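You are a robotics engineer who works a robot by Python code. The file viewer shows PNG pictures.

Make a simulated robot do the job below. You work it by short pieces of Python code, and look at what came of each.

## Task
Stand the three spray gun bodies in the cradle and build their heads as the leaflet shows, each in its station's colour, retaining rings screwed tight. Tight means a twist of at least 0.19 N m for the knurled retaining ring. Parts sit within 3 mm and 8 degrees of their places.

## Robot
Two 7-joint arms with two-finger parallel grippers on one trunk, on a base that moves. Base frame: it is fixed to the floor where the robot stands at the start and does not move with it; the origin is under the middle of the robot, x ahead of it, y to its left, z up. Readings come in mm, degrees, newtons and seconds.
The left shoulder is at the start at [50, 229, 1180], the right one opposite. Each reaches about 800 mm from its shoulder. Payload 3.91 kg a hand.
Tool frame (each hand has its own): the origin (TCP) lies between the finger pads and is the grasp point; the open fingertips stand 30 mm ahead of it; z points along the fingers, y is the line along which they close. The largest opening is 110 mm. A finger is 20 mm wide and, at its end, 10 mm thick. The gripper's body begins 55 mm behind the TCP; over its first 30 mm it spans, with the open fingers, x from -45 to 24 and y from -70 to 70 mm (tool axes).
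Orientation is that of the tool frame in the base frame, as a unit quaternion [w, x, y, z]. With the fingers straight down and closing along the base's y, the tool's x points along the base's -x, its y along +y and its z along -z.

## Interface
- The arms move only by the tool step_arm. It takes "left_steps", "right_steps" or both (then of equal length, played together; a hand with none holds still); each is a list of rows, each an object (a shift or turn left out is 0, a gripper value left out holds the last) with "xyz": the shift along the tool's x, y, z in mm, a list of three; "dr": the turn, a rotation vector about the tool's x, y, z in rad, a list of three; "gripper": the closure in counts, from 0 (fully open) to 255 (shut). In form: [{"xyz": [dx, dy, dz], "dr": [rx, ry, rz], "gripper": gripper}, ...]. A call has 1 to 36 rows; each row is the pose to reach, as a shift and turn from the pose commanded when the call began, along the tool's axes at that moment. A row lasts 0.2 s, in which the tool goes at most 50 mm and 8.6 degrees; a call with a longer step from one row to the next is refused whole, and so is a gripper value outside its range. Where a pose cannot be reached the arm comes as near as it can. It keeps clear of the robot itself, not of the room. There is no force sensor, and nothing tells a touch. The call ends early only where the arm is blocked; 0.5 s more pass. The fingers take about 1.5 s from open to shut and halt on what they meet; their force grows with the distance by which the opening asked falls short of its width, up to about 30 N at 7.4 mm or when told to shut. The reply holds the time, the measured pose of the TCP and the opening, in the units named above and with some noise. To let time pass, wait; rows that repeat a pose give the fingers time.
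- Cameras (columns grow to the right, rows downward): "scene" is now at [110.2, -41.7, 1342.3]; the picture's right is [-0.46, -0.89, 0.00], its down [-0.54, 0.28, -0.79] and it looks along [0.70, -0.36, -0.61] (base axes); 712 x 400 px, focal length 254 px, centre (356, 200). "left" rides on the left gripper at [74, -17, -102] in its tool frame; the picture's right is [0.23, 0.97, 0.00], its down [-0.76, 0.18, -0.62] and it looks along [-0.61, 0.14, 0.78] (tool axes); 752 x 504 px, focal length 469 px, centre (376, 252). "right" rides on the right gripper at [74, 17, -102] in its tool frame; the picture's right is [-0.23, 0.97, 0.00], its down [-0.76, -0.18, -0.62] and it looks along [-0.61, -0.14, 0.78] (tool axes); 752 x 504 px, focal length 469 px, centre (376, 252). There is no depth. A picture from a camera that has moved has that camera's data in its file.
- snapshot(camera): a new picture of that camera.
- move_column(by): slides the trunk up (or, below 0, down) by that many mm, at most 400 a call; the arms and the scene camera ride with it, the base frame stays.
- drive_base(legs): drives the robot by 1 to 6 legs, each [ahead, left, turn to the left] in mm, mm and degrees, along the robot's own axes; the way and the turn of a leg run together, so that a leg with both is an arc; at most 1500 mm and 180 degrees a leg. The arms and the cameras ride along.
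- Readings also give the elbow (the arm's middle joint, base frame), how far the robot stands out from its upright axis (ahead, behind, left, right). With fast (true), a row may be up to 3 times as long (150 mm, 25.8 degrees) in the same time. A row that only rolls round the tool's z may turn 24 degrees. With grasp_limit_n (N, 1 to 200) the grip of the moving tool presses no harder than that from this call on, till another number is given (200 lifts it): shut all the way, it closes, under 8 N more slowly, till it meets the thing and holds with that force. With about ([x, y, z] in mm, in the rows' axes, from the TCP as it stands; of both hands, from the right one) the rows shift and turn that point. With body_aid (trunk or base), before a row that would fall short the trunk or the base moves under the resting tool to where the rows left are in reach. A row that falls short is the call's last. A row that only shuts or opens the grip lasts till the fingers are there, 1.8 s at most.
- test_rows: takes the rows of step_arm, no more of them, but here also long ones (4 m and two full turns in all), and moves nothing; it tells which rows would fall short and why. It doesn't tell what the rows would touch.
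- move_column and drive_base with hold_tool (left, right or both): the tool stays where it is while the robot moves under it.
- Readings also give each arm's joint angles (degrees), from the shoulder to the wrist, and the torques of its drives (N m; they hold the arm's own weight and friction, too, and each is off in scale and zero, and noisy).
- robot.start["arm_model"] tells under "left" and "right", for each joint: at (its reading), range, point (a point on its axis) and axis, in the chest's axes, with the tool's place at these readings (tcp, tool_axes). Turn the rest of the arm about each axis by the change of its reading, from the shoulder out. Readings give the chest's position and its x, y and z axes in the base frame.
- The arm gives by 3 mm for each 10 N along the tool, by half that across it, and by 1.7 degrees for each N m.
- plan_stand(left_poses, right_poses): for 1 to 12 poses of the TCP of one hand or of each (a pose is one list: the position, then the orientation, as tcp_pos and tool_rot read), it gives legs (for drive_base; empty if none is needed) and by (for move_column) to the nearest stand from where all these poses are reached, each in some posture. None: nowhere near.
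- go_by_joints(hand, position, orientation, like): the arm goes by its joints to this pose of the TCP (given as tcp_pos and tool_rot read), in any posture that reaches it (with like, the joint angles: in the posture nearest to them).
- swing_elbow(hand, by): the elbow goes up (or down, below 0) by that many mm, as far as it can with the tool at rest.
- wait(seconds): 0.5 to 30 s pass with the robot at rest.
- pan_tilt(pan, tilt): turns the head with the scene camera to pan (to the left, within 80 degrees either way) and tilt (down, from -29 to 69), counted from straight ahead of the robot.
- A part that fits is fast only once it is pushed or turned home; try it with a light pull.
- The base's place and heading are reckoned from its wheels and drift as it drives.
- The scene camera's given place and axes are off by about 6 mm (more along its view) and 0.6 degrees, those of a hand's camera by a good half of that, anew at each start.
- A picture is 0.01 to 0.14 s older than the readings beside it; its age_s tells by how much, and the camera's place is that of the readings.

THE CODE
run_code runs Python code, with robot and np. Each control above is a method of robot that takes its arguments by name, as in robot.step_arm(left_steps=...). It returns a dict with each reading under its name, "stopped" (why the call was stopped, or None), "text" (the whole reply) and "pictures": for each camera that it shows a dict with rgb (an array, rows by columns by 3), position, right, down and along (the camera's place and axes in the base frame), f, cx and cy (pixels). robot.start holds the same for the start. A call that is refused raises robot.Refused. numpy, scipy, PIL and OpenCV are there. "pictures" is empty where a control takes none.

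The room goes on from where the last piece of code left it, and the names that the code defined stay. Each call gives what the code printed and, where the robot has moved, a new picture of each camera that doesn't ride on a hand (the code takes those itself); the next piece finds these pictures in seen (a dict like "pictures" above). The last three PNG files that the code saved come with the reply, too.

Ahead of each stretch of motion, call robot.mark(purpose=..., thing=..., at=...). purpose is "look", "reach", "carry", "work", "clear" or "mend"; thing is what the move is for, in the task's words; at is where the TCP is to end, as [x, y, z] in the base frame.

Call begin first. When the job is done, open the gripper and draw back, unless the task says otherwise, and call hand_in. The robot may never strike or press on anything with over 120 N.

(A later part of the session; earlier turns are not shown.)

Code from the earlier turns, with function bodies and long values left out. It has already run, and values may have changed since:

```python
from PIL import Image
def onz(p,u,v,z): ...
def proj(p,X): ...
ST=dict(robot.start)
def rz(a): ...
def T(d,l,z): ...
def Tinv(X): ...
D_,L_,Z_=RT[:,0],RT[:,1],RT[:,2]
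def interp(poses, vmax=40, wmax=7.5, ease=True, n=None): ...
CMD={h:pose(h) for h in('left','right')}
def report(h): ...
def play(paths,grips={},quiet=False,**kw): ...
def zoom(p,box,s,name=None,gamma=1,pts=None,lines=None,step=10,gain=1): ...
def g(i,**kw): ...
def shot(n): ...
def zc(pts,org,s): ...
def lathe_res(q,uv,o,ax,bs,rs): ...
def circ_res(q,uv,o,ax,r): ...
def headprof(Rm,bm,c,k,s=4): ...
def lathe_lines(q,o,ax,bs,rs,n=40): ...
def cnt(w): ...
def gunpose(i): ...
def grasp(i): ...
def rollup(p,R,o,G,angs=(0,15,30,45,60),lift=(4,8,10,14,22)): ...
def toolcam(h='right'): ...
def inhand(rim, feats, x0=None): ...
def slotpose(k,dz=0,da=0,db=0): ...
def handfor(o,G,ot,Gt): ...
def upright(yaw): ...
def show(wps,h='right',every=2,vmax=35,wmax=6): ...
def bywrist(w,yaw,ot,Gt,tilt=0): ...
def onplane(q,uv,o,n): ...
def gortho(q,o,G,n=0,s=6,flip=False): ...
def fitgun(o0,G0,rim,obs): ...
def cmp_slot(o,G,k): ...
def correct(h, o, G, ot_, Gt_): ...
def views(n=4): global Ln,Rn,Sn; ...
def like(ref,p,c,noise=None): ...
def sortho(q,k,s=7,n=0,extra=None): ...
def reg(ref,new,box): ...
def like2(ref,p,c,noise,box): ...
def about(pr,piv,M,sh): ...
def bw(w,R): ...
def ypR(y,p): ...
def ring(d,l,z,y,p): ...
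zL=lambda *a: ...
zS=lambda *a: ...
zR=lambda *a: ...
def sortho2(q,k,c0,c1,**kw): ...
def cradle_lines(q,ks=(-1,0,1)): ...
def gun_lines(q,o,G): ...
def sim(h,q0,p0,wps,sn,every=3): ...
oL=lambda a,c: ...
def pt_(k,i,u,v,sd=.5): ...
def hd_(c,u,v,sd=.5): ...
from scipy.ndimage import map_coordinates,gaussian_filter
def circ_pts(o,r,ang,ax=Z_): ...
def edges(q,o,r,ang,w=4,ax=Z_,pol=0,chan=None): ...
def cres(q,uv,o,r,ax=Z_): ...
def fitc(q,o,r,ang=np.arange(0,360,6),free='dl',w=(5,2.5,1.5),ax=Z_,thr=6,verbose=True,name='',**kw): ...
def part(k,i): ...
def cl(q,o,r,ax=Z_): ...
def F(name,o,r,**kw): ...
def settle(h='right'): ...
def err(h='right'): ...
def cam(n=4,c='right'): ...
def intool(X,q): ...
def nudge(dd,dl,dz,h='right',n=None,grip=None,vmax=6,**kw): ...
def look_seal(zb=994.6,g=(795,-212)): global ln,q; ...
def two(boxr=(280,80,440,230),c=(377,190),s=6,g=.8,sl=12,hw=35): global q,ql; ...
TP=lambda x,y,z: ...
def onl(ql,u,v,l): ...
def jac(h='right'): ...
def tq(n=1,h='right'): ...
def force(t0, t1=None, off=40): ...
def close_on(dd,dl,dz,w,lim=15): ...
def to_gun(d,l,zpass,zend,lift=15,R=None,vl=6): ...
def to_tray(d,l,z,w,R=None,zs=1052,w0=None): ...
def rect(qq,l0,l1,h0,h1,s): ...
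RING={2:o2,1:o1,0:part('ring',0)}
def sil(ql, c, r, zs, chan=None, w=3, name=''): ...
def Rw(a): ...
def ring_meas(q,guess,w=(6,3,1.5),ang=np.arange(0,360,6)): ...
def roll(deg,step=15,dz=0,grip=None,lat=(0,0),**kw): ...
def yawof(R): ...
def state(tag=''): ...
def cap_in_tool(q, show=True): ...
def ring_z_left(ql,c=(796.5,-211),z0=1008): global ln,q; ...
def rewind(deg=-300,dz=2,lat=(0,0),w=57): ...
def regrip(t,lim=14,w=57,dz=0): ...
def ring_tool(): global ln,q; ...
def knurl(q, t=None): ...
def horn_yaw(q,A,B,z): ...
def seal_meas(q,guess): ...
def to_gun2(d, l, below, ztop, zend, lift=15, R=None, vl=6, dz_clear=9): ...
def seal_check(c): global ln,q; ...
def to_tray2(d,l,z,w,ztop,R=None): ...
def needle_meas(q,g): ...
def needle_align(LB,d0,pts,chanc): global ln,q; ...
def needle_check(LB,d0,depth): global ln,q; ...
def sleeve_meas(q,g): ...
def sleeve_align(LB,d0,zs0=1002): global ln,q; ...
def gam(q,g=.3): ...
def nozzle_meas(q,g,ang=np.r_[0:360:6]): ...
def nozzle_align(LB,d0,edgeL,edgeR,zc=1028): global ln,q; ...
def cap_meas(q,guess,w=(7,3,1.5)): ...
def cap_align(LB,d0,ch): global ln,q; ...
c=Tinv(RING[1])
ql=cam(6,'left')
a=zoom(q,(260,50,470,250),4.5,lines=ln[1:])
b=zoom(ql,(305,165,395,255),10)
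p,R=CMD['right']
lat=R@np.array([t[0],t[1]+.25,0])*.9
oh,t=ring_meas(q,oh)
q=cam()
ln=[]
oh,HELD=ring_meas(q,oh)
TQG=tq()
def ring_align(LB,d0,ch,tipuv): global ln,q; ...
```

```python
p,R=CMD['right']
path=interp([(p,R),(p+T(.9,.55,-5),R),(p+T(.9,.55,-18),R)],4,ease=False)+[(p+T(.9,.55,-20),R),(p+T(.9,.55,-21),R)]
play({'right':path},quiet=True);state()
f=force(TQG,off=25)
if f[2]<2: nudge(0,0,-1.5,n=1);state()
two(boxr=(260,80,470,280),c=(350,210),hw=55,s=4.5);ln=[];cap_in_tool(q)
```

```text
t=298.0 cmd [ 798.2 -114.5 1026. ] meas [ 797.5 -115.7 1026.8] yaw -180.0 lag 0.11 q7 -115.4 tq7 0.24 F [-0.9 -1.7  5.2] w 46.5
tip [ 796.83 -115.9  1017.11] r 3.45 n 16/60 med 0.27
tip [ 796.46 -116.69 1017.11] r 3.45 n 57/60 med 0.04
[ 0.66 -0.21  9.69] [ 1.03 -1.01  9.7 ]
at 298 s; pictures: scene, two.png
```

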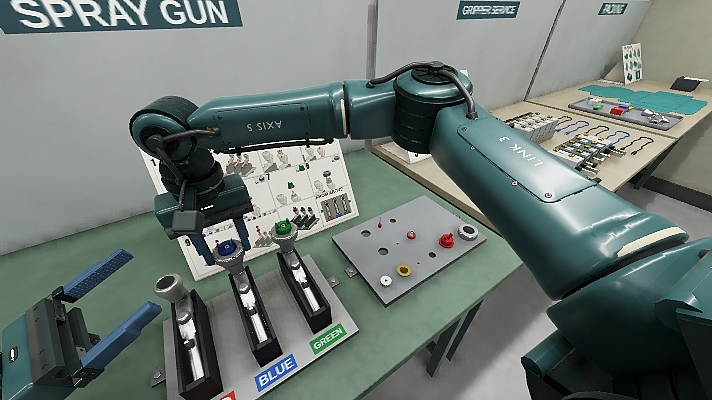

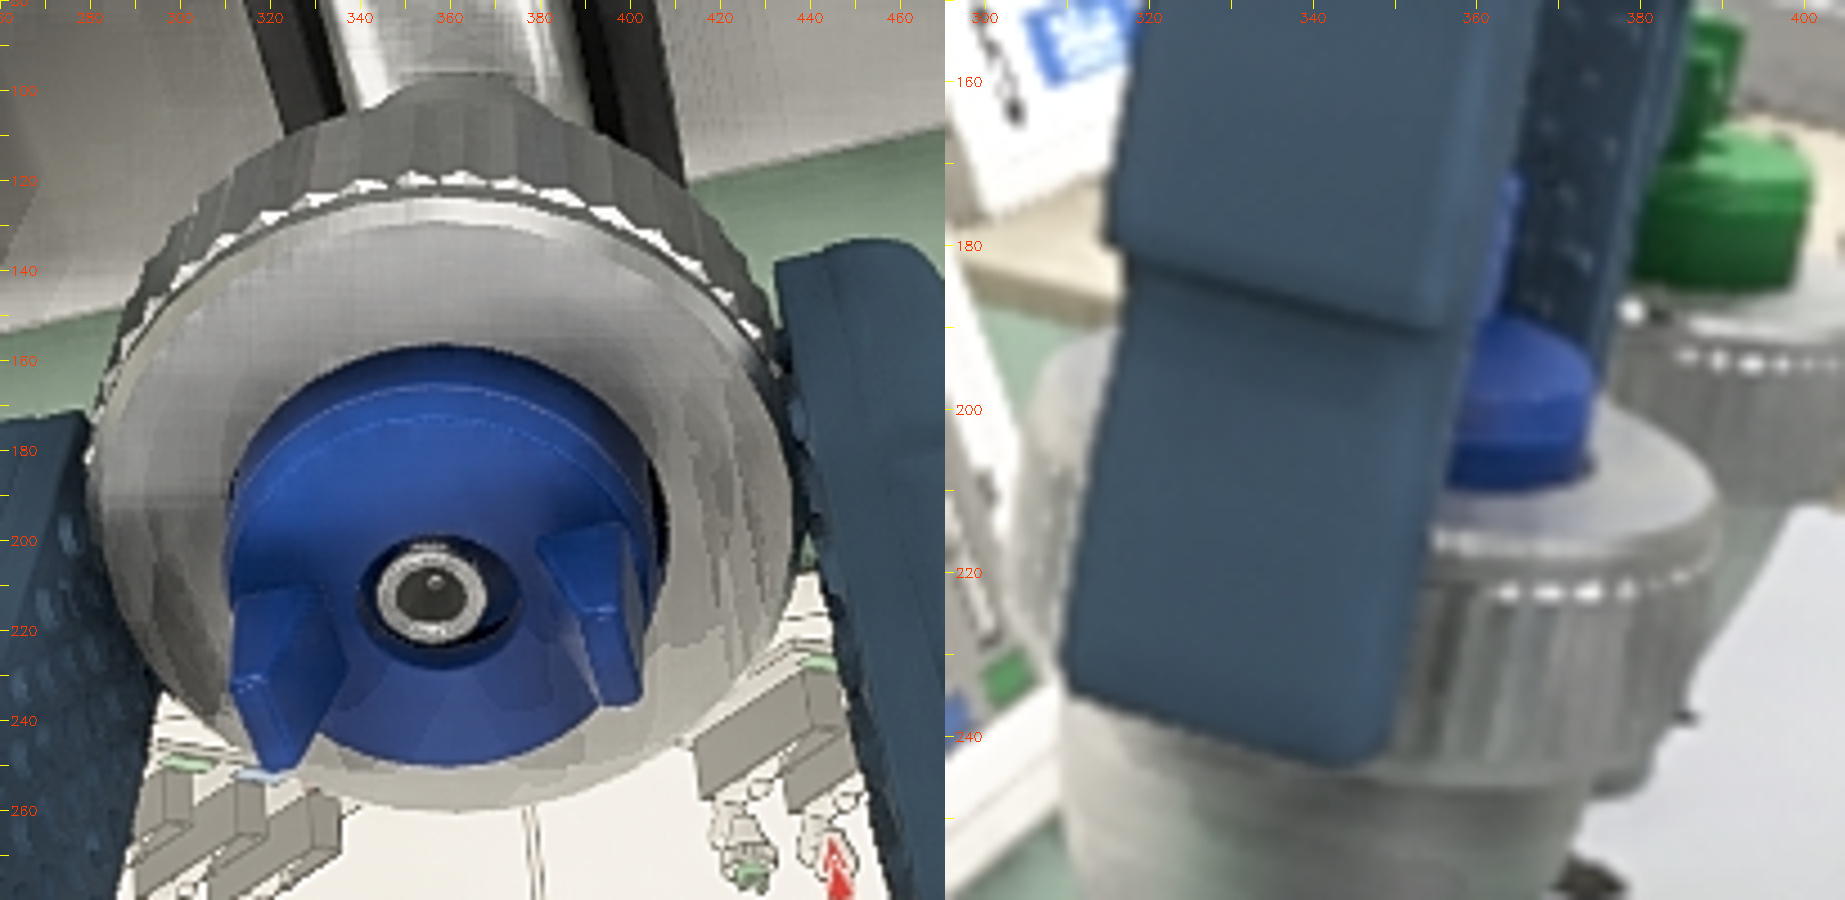

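```python
def roll(deg,step=15,dz=0,grip=None,lat=(0,0),off=(0,0),**kw):
    p,R=CMD['right'];n=int(np.ceil(abs(deg)/step));fr=np.arange(1,n+1)/n;o=np.array([off[0],off[1],0.])
    c=p+R@o;path=[]
    for f in fr:
        Rn_=R@rz(deg*f);path.append((c-Rn_@o+T(lat[0],lat[1],dz)*f,Rn_))
    return play({'right':path},{'right':grip},quiet=True,**kw)
robot.mark(purpose='work',thing='retaining ring of the blue gun, screwed on',at=[float(x) for x in T(797,-115,1022)])
roll(265,17,-.8,lat=(-.3,-.5),off=(.6,0));state()
two(boxr=(260,80,470,280),c=(350,210),hw=55,s=4.5)
```

```text
t=301.6 cmd [ 797.2 -114.4 1025.2] meas [ 795.9 -115.1 1025.4] yaw 85.0 lag 0.19 q7 141.9 tq7 0.26 F [-3.2  0.7  6.1] w 46.5
at 302 s; pictures: scene, two.png
```

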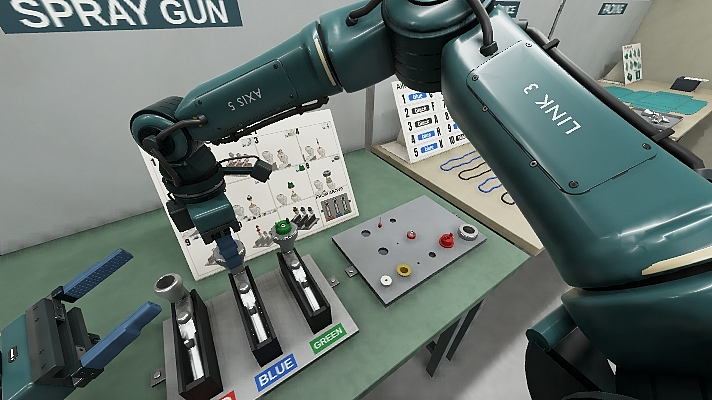

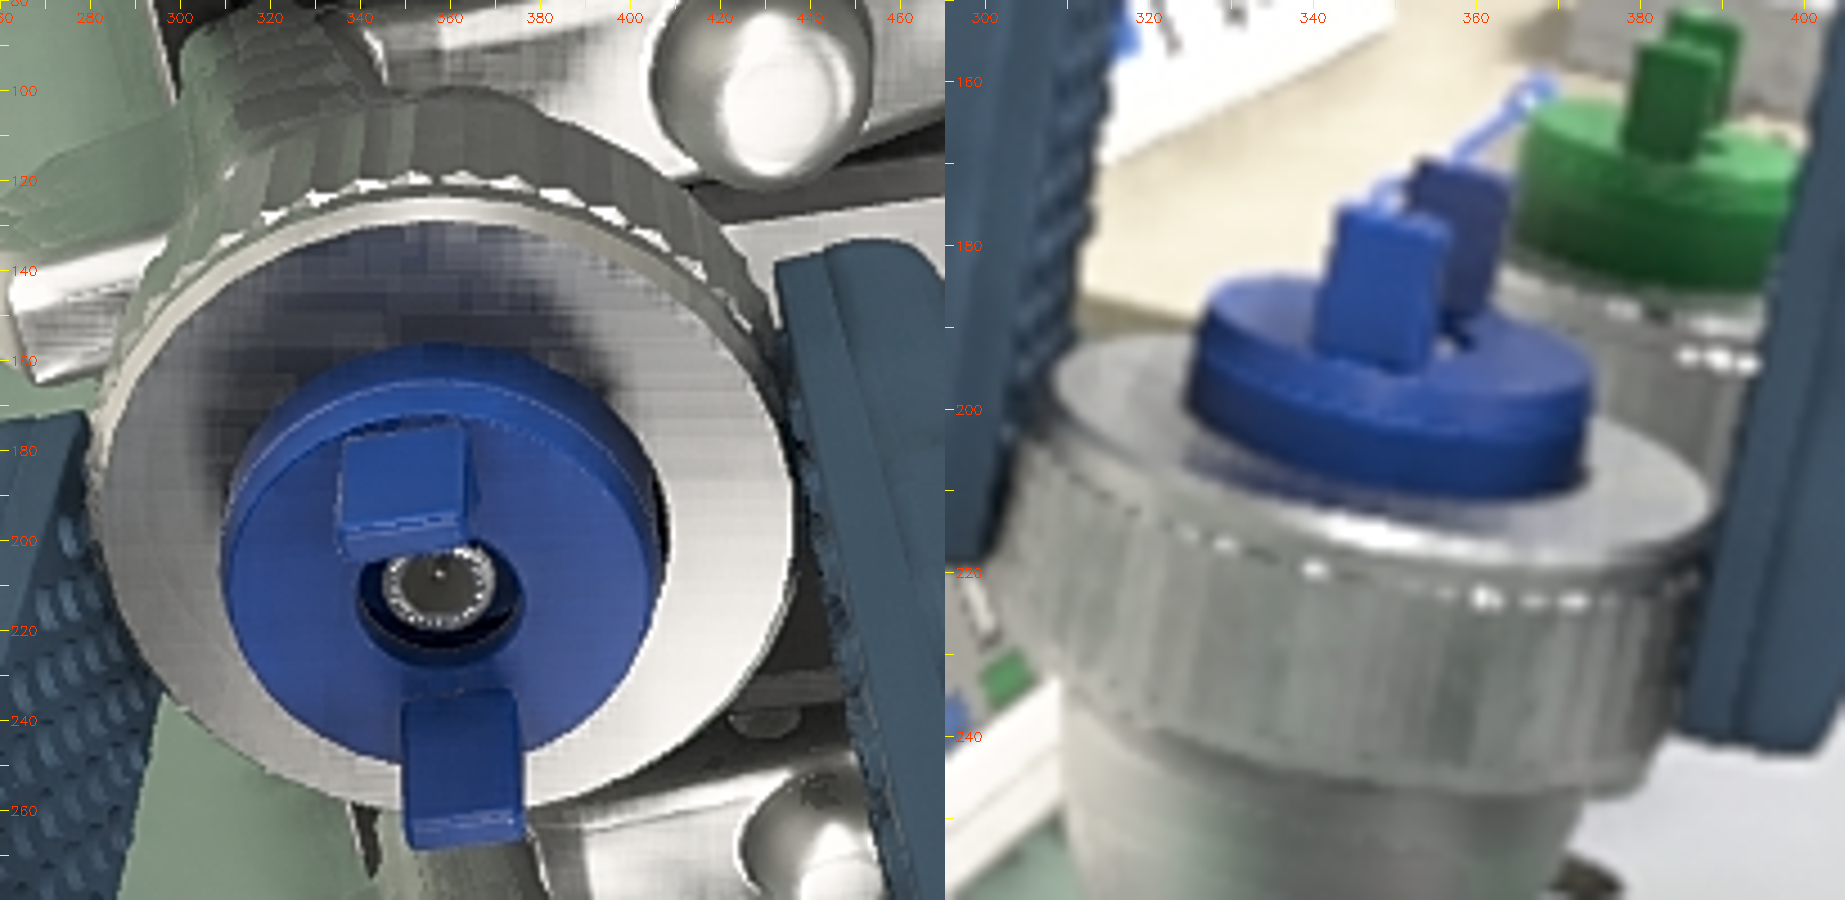

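```python
def ring_height(ql,c):
    global q,ln
    qq=q;q=ql;ln=[]
    rb,_=F('ring bottom',T(c[0],c[1],990.5),23.3,free='z',ang=np.r_[60:130:2],w=(5,3,2,1.5),verbose=False)
    q=qq;return rb[2]
QB1=ql
rewind(-285,1.6,lat=(-.7,0));t=ring_tool()
assert np.abs(t[:2]).max()<2.5
regrip(t*.7,lim=14);state('grip')
roll(285,17,-1.2);state()
two(boxr=(260,80,470,280),c=(350,210),hw=55,s=4.5)
```

```text
ring hole [ 797.28 -114.94 1010.2 ] r 14.48 n 32/34 med 0.05
ring hole [ 796.78 -114.93 1011.17] r 14.48 n 33/34 med 0.03
in tool [-1.23  0.22 14.53]
grip t=306.5 cmd [ 797.2 -113.7 1026.8] meas [ 796.4 -115.  1024.5] yaw 160.0 lag -0.08 q7 -134.6 tq7 0.19 F [ 0.1 -0.3  0.5] w 45.2
 t=310.7 cmd [ 797.2 -113.7 1025.6] meas [ 797.  -115.4 1023.4] yaw 85.0 lag 0.03 q7 142.4 tq7 0.14 F [-1.9  1.  -1.7] w 45.2
at 311 s; pictures: scene, two.png
```

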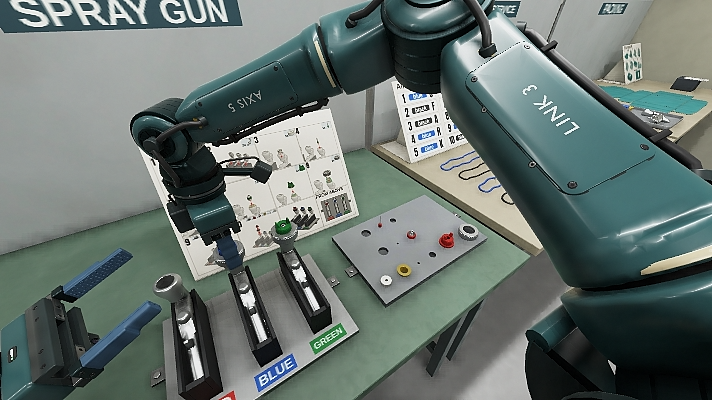

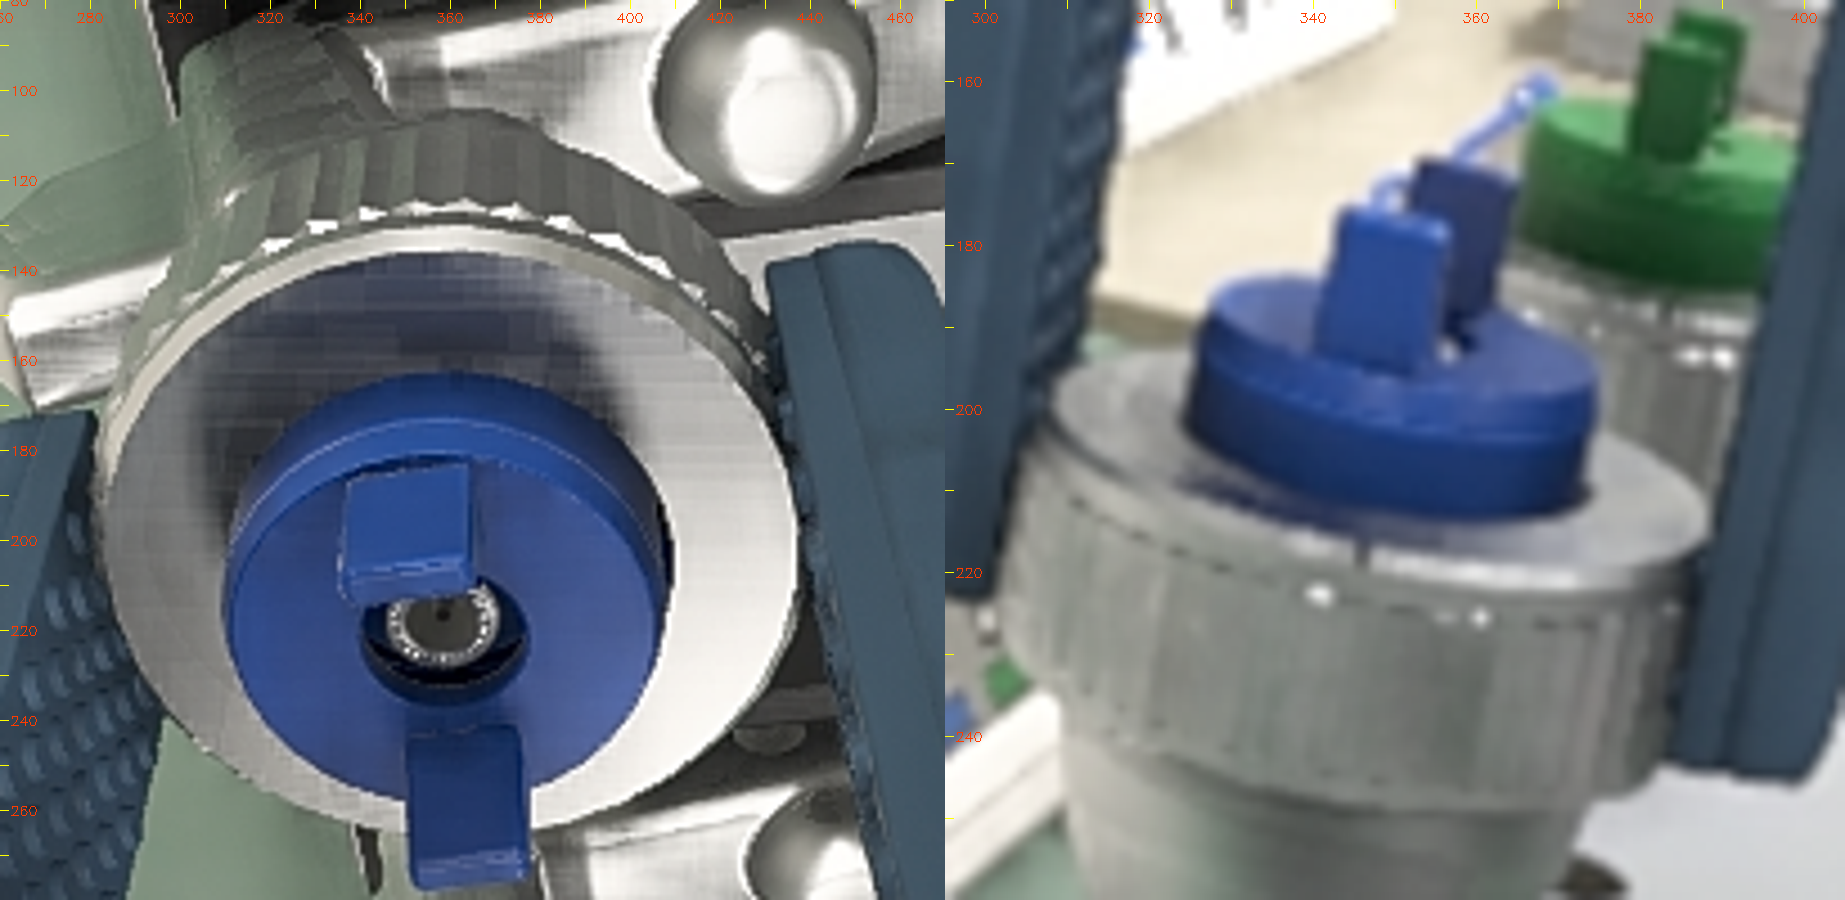

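```python
rewind(-285,0,lat=(-.3,0));t=ring_tool()
assert np.abs(t[:2]).max()<2.5
regrip(t*.6,lim=14);state('grip')
roll(285,17,-1.6);state()
two(boxr=(260,80,470,280),c=(350,210),hw=55,s=4.5)
def cap_over_ring():
    global ln
    ln=[];p,R=q['tcp'];y=yawof(R)
    oh,t=ring_meas(q,p+R@np.array([0,-.25,15.5]),w=(7,3,1.5),ang=np.r_[-85:85:5]-y)
    ct,_=F('cap top',oh+8*Z_,13.08,free='z',ang=np.r_[130:160:3,195:235:3]-y,w=(9,4,2,1.5),pol=1);print('cap top above ring top',(ct-oh)[2])
cap_over_ring()
```

```text
ring hole [ 795.91 -115.47 1007.  ] r 14.48 n 32/34 med 0.05
ring hole [ 794.74 -115.52 1009.35] r 14.48 n 32/34 med 0.03
in tool [ 0.2  -0.11 13.15]
grip t=316.3 cmd [ 796.7 -113.5 1025.6] meas [ 795.3 -114.4 1024.3] yaw 160.0 lag -0.08 q7 -134.7 tq7 0.2 F [ 0.1 -0.3  0.6] w 47.0
 t=320.1 cmd [ 796.7 -113.5 1024. ] meas [ 794.9 -115.6 1022. ] yaw 85.0 lag -0.06 q7 142.8 tq7 0.21 F [-0.8  1.3  1. ] w 47.0
ring hole [ 795.15 -114.77 1006.5 ] r 14.48 n 23/34 med 0.04
ring hole [ 794.97 -116.68 1010.24] r 14.48 n 24/34 med 0.06
in tool [ 1.06  0.07 11.76]
cap top [ 794.97 -116.68 1018.6 ] r 13.08 n 23/24 med 0.14
cap top above ring top 8.35602048043836
at 320 s; pictures: scene, two.png
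```

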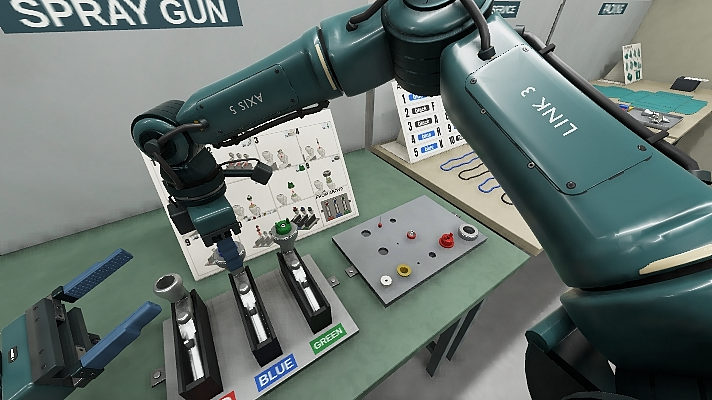

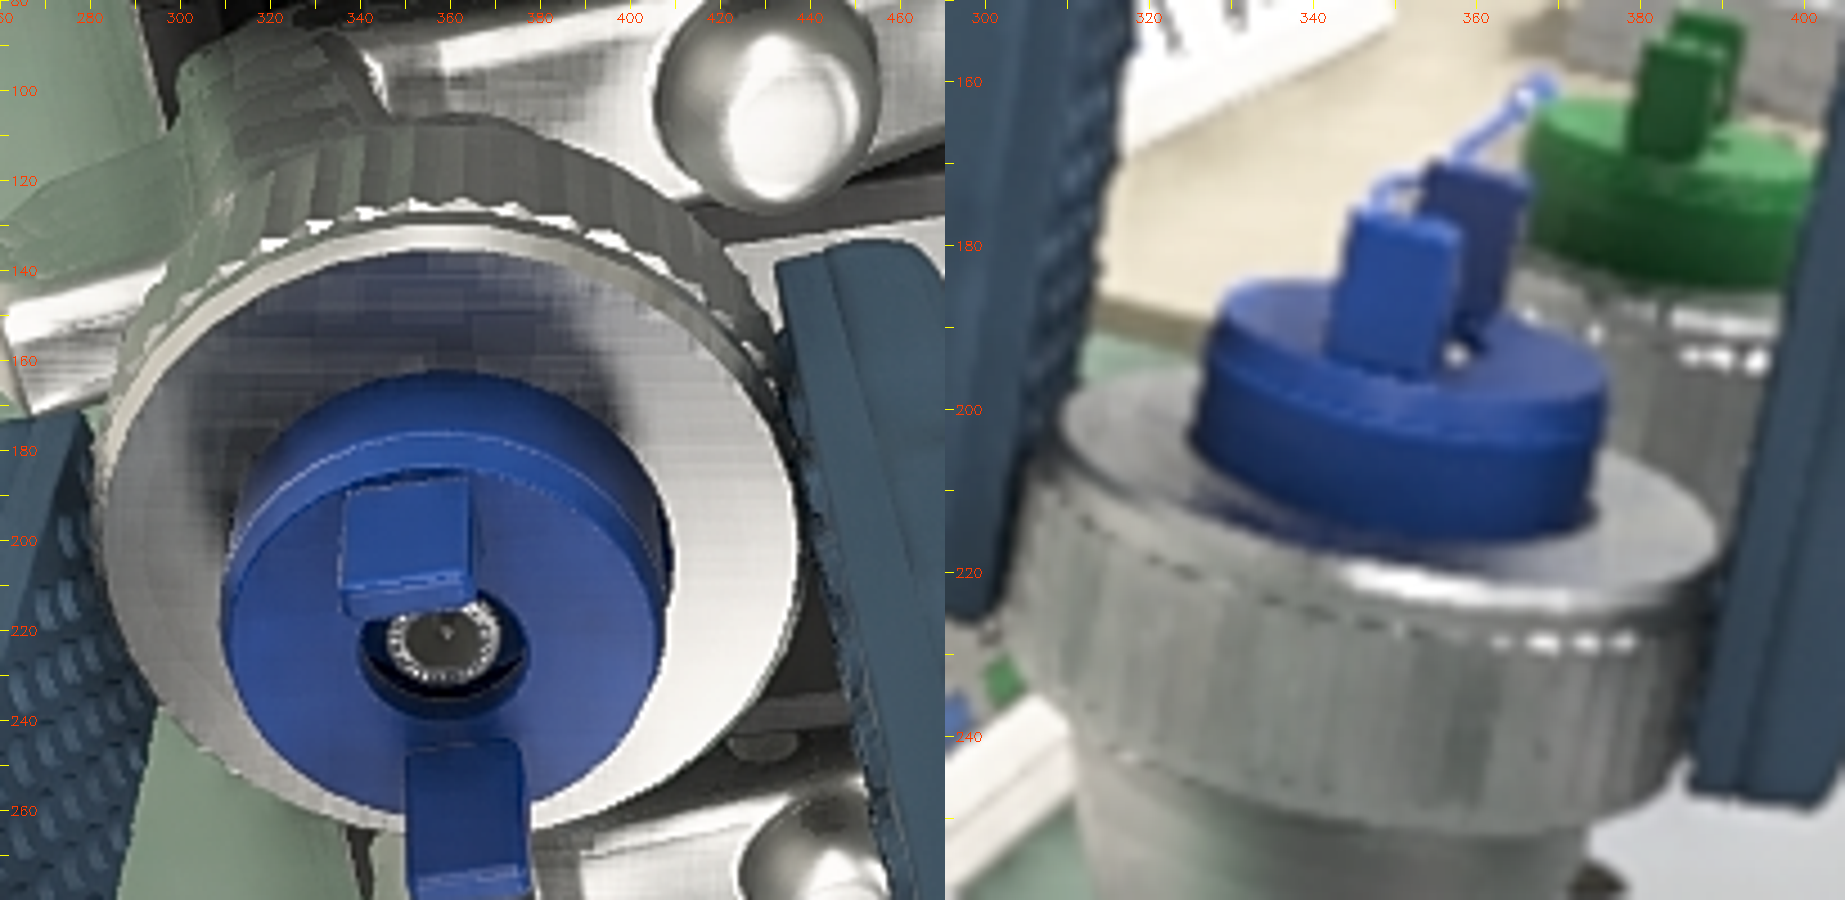

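```python
def kprof(q,t):
    s=knurl(q,t).astype(float).mean(-1)[8:40,200:640].mean(0)
    return s-gaussian_filter(s,30)
def kphase(q,t):
    s=kprof(q,t);a=np.arange(len(s))*.125;return np.degrees(np.angle(np.sum(s*np.hanning(len(s))*np.exp(-2j*np.pi*a/7.5))))/48
def last_stroke(first,steps,t):
    q0=cam(2);ph0=kphase(q0,t);w0=ST['right_width'];tot=0
    for a in [first]+steps:
        roll(a,17 if a>60 else 13,-a/240);tot+=a;state()
        ph=kphase(cam(2),t);dp=(ph-ph0+3.75)%7.5-3.75;print('   turned',tot,'knurl shift %.2f'%dp)
        if abs(dp)>.8 or abs(ST['right_width']-w0)>.45 or tq()[6]>.36: return True
        ph0=ph
    return False
rewind(-285,1.5,lat=(-.3,0));t=ring_tool()
assert np.abs(t[:2]).max()<2.5
regrip(t*.6,lim=14);state('grip');t=ring_tool()
print(last_stroke(215,[26,26,26],t))
two(boxr=(260,80,470,280),c=(350,210),hw=55,s=4.5);cap_over_ring()
```

```text
ring hole [ 795.91 -115.03 1008.1 ] r 14.48 n 33/34 med 0.04
ring hole [ 795.44 -115.04 1009.04] r 14.48 n 33/34 med 0.04
in tool [ 0.11 -0.34 14.56]
grip t=324.9 cmd [ 796.3 -113.5 1025.5] meas [ 795.4 -114.7 1023.8] yaw 160.0 lag 0.03 q7 -134.7 tq7 0.17 F [-0.  -0.2  0.5] w 45.3
ring hole [ 795.85 -114.69 1008.3 ] r 14.48 n 33/34 med 0.03
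ring hole [ 795.71 -114.7  1008.58] r 14.48 n 33/34 med 0.03
in tool [-0.25 -0.11 15.22]
 t=327.9 cmd [ 796.3 -113.5 1024.6] meas [ 795.2 -115.1 1021.5] yaw 15.0 lag 0.17 q7 76.5 tq7 0.28 F [-0.7 -0.5  1.6] w 45.3
   turned 215 knurl shift -0.12
 t=328.7 cmd [ 796.3 -113.5 1024.5] meas [ 794.8 -115.3 1021.4] yaw 41.0 lag 0.41 q7 101.2 tq7 0.49 F [-1.2 -0.5  1.3] w 45.4
   turned 241 knurl shift 1.43
True
ring hole [ 794.8  -115.02 1005.9 ] r 14.48 n 21/34 med 0.05
ring hole [ 795.84 -116.31 1009.18] r 14.48 n 25/34 med 0.06
in tool [ 1.41  0.08 12.22]
cap top [ 795.84 -116.31 1018.03] r 13.08 n 15/24 med 0.05
cap top above ring top 8.850605279450974
at 329 s; pictures: scene, two.png
```

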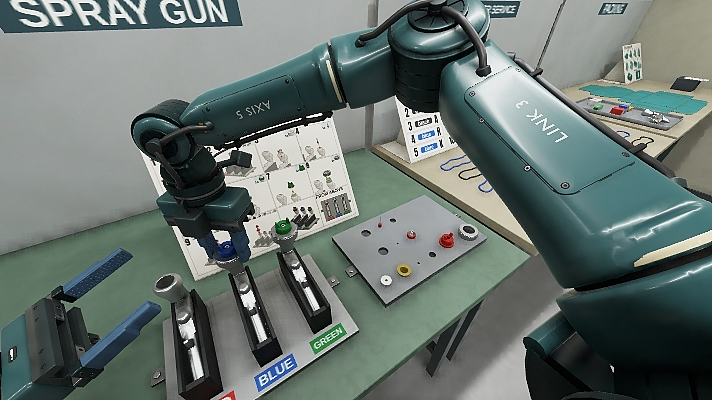

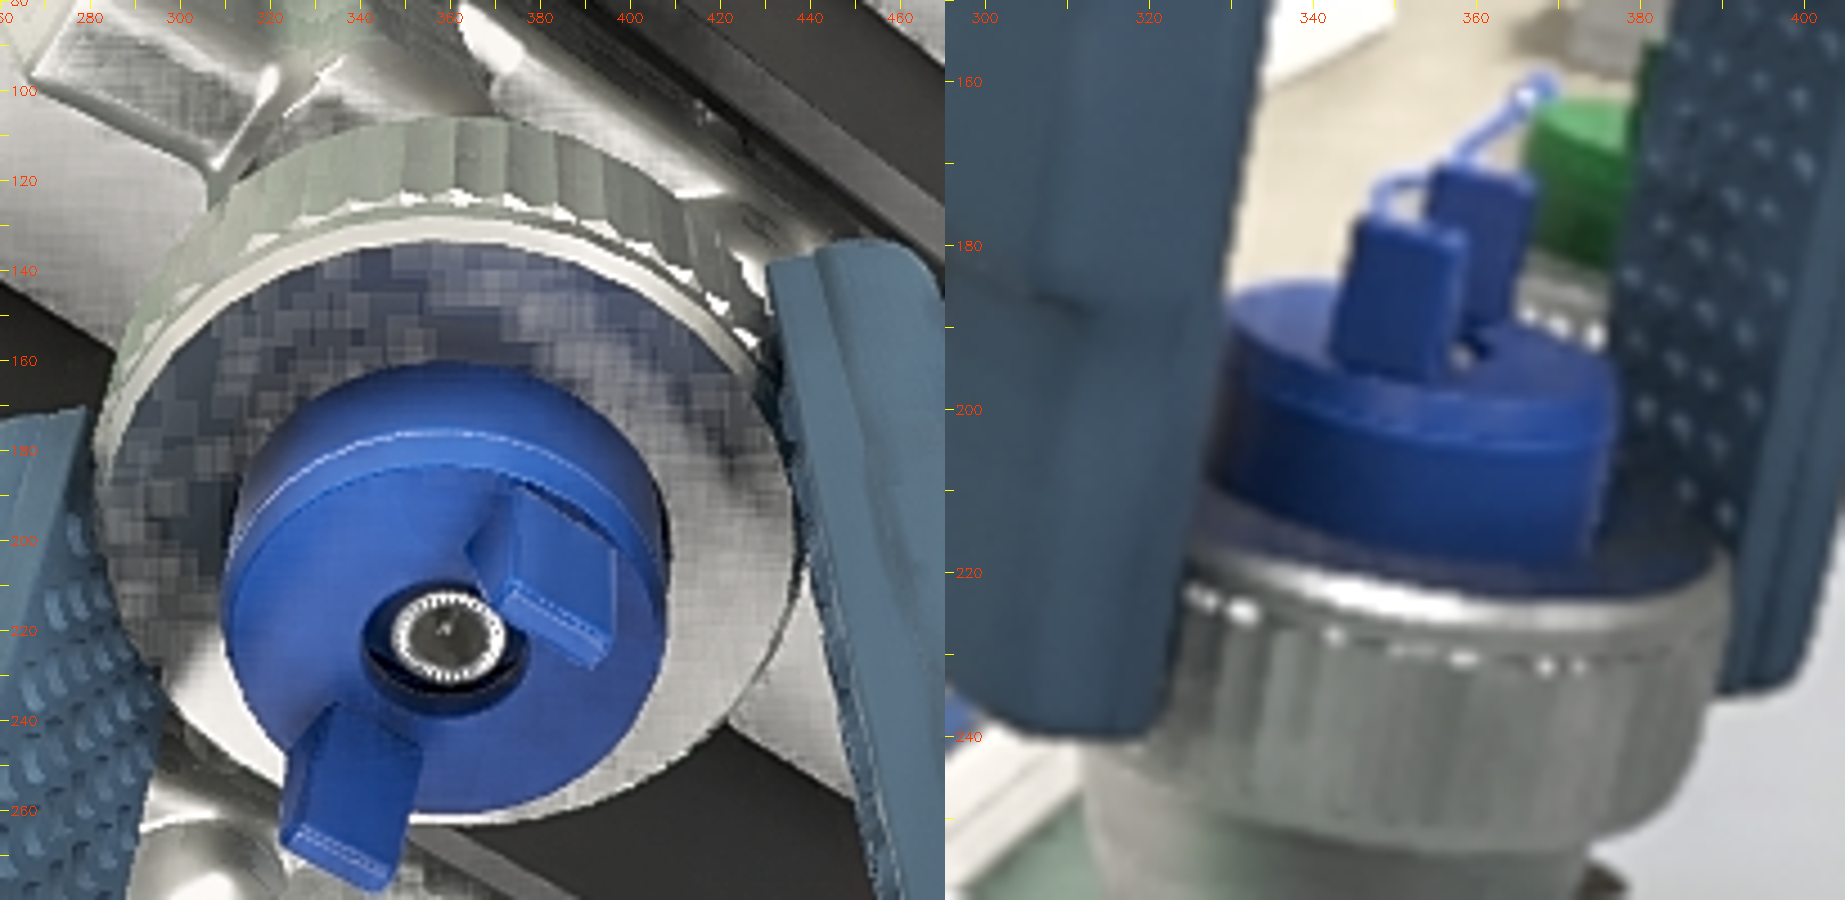

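```python
play({'right':[CMD['right']]},{'right':255},grasp_limit_n=200,quiet=True);state('full grip')
for k in range(4):
    roll(2.2,15,0);state()
    if tq()[6]>.6: break
two(boxr=(280,140,440,300),c=(350,210),hw=55,s=5.6,g=.7)
```

```text
full grip t=329.1 cmd [ 796.3 -113.5 1024.5] meas [ 794.9 -115.1 1021.4] yaw 41.0 lag 0.41 q7 101.3 tq7 0.45 F [-0.8  0.1  1.1] w 45.3
 t=329.8 cmd [ 796.3 -113.5 1024.5] meas [ 795.1 -113.1 1022.3] yaw 43.2 lag 0.86 q7 103.2 tq7 0.43 F [-2.4 -1.1  1.8] w 45.2
 t=330.5 cmd [ 796.3 -113.5 1024.5] meas [ 795.2 -113.5 1022.3] yaw 45.4 lag 0.39 q7 105.5 tq7 0.51 F [-1.2  0.1  1.5] w 45.2
 t=330.9 cmd [ 796.3 -113.5 1024.5] meas [ 795.2 -113.5 1022.3] yaw 47.6 lag 0.78 q7 107.3 tq7 0.53 F [-2.4  1.3 -0.6] w 45.2
 t=331.3 cmd [ 796.3 -113.5 1024.5] meas [ 795.7 -116.3 1021. ] yaw 49.8 lag 1.64 q7 108.4 tq7 0.88 F [-2.5  1.3 -1.4] w 45.0
at 331 s; pictures: scene, two.png
```

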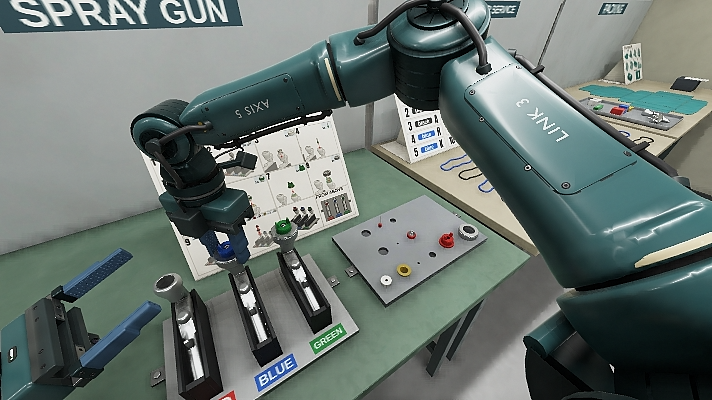

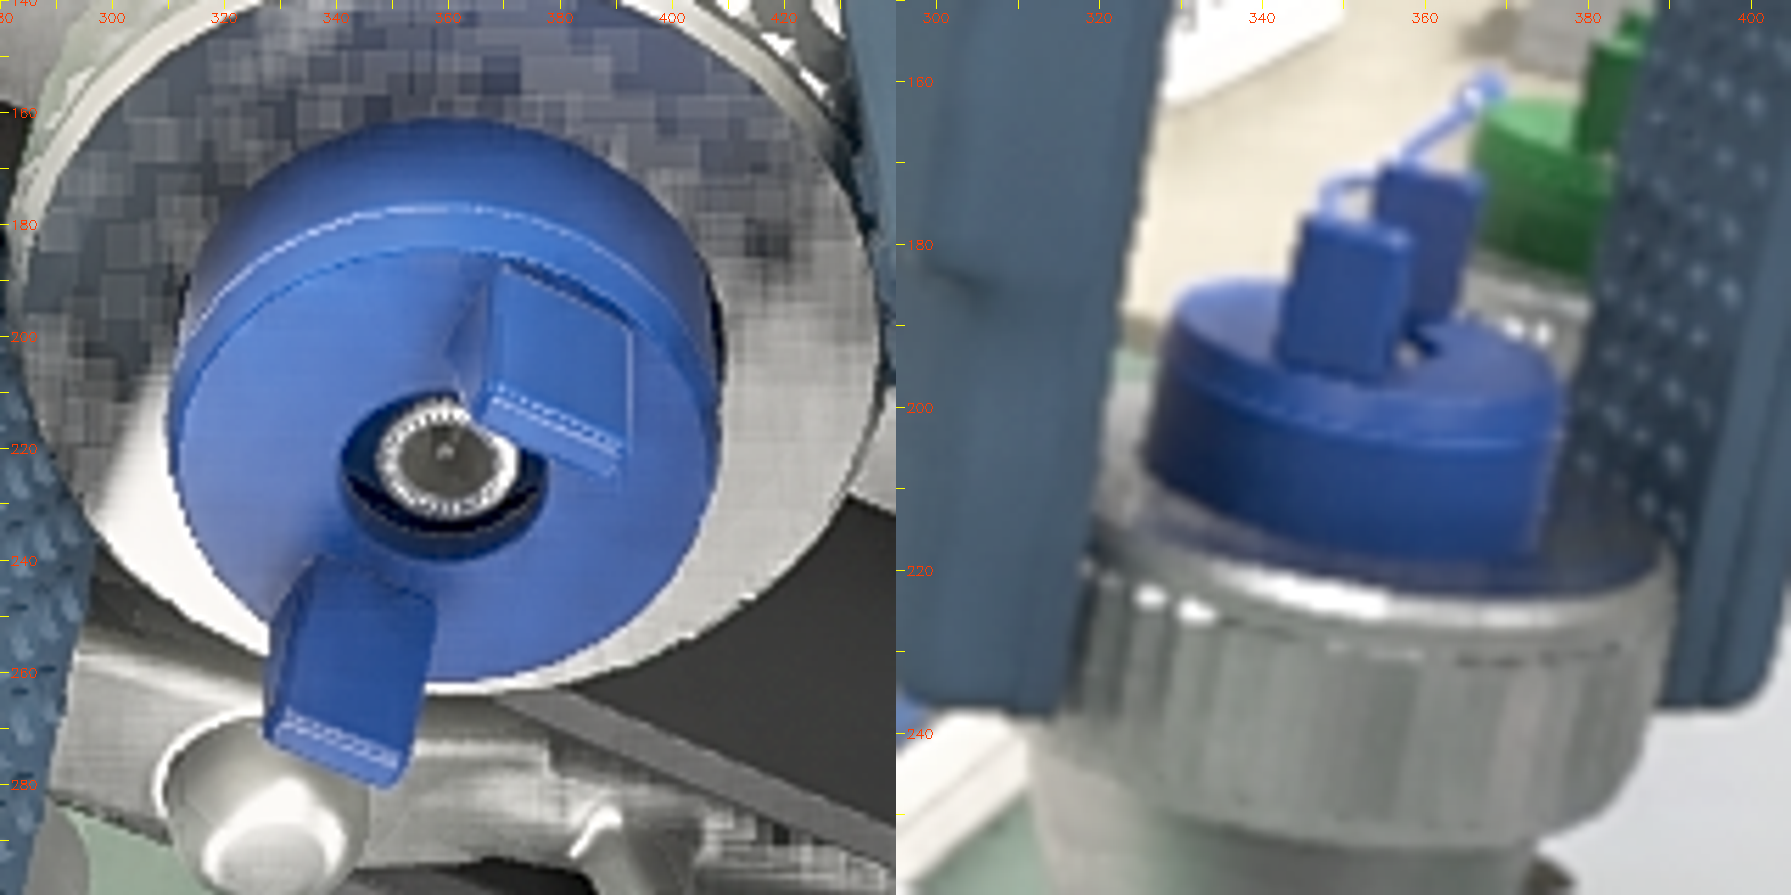

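```python
robot.mark(purpose='clear',thing='retaining ring of the blue gun',at=[float(x) for x in T(796,-114,1064)])
play({'right':[CMD['right']]},{'right':cnt(58)},quiet=True);state()
two(boxr=(280,140,440,300),c=(350,210),hw=55,s=5.6,g=.7)
pl,Rl=CMD['left'];print(Tinv(pl))
show([(pl+T(0,96,0),Rl)],'left')
```

```text
t=332.0 cmd [ 796.3 -113.5 1024.5] meas [ 795.8 -115.5 1023.6] yaw 49.8 lag -0.01 q7 109.7 tq7 0.25 F [-1.1  0.2  2.6] w 58.0
[ 759.58   16.45 1037.71]
[  39.   67.  -67.  110.   24.   43. -141.] e [ 512.  409. 1073.] w [714. 206. 981.] tcp [ 760.   31. 1038.]
[  38.   73.  -67.  107.   24.   52. -138.] e [ 492.  425. 1097.] w [714. 259. 981.] tcp [ 760.   84. 1038.]
[  37.   76.  -67.  105.   23.   57. -136.] e [ 482.  431. 1109.] w [714. 288. 981.] tcp [ 760.  112. 1038.]
every row is in reach
at 332 s; pictures: scene, two.png
```

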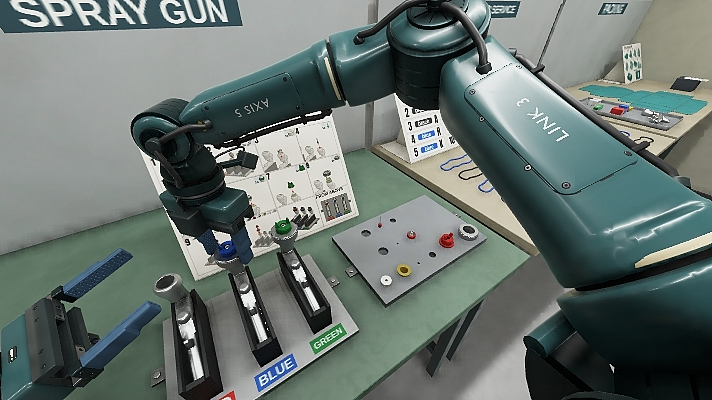

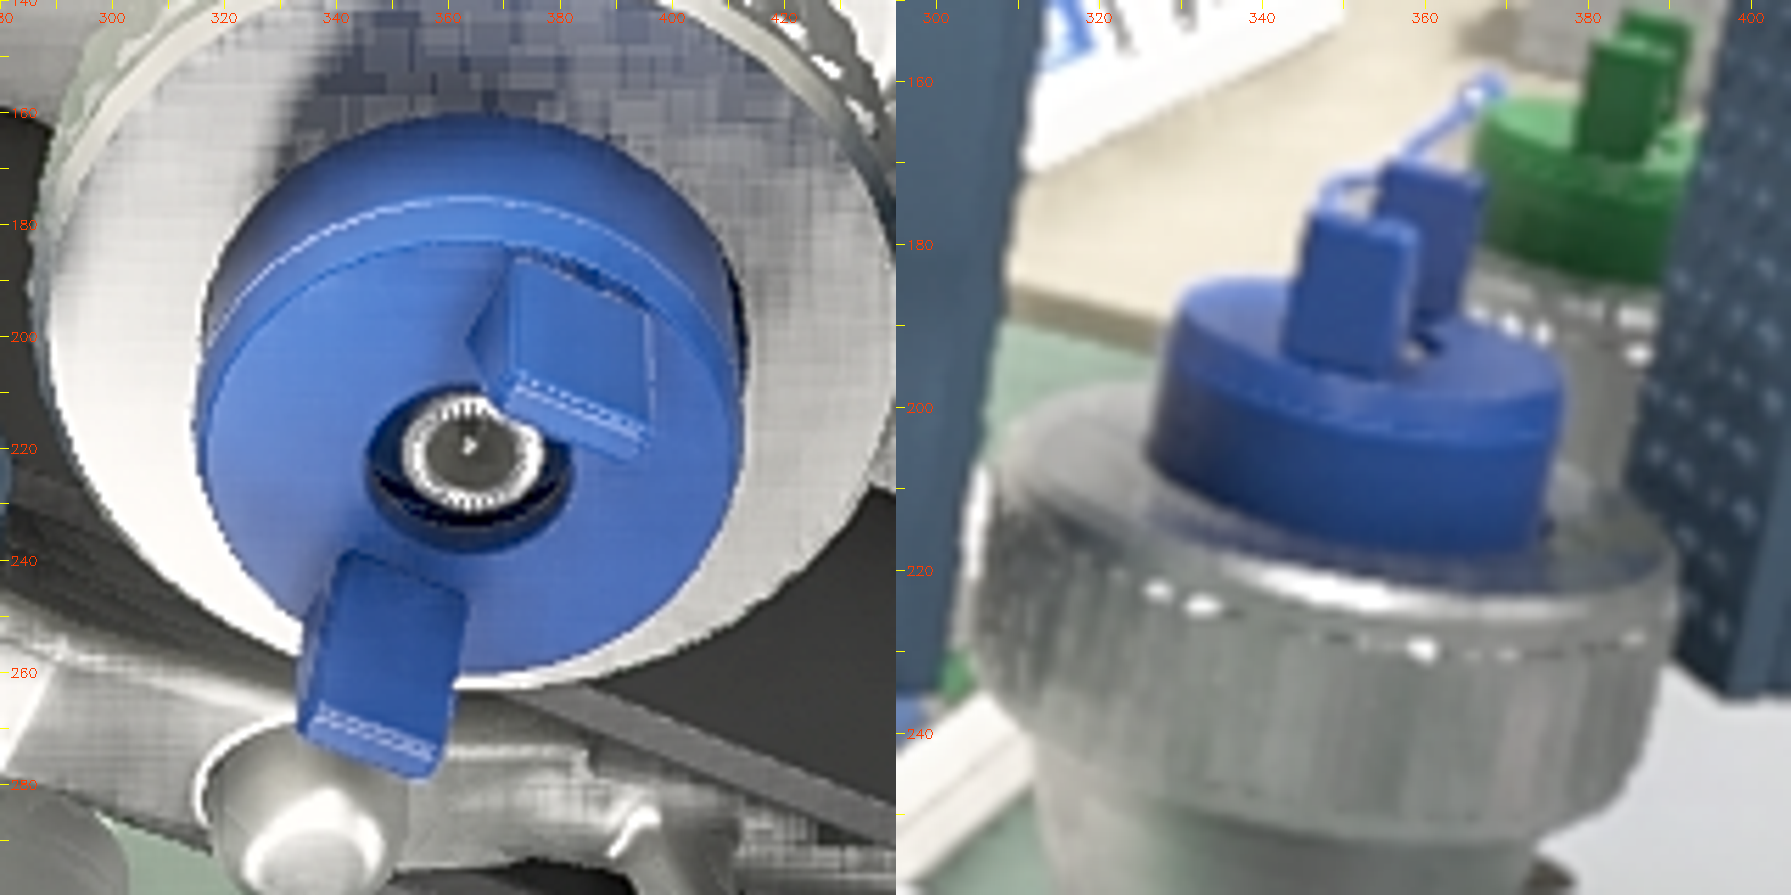

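```python
horn_yaw(q,[(372.5,208),(395,217.5),(391,223.7),(368.5,214)],[(336,265.5),(358.5,274),(355.5,279.3),(332.8,270.5)],1023.6+5.2)
_play=play
def play_l(paths,grips={},**kw):
    paths=dict(paths);paths['left']=interp([CMD['left'],(pl+T(0,96,0),Rl)],12)
    return _play(paths,grips,**kw)
robot.mark(purpose='reach',thing='white seal for the red gun',at=[float(x) for x in T(673.9,-365.8,900)])
play=play_l
try: to_tray2(674.8,-364.0,900.6,34,1026)
finally: play=_play
settle();report('right');report('left')
q=cam();ln=[];o,t=seal_meas(q,part('seal',0))
zoom(q,(260,90,470,260),5,'r.png',lines=ln)
ql=cam(6,'left');zoom(ql,(230,110,500,330),5,'l.png',gamma=.8)
```

```text
mid [ 795.1  -116.46 1028.8 ] span 20.7 yaw -0.4 (ccw from above)
right t=336.0 T [ 673.22 -365.96  899.5 ] meas-cmd [-1.58 -1.96 -1.1 ] [ 0.13 -0.09 -0.34] w 34.1 q [103.4, 58.6, -123.3, 120.9, -95.3, 67.7, 56.2] tq [10.16, -0.3, 5.04, -0.26, -0.07, -0.01, 0.18] elb [ 500.86 -583.21 1206.  ] chest 1171.7
left t=336.0 T [ 759.49  111.76 1038.9 ] meas-cmd [-0.08 -0.7   1.19] [0.18 0.07 0.23] w 110.1 q [35.4, 77.0, -64.5, 106.4, 23.7, 55.5, -136.4] tq [8.32, 5.99, 6.26, 2.37, 0.59, 0.55, 0.14] elb [ 482.82  431.82 1108.2 ] chest 1171.7
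seal [ 673.22 -365.96  874.33] r 11.55 n 34/40 med 0.09
hole [ 672.87 -366.36  873.23] r 2.60 n 24/60 med 0.25
in tool [-0.04  0.06 25.17] [-0.39  0.46 26.27]
at 336 s; pictures: scene, r.png, l.png
```

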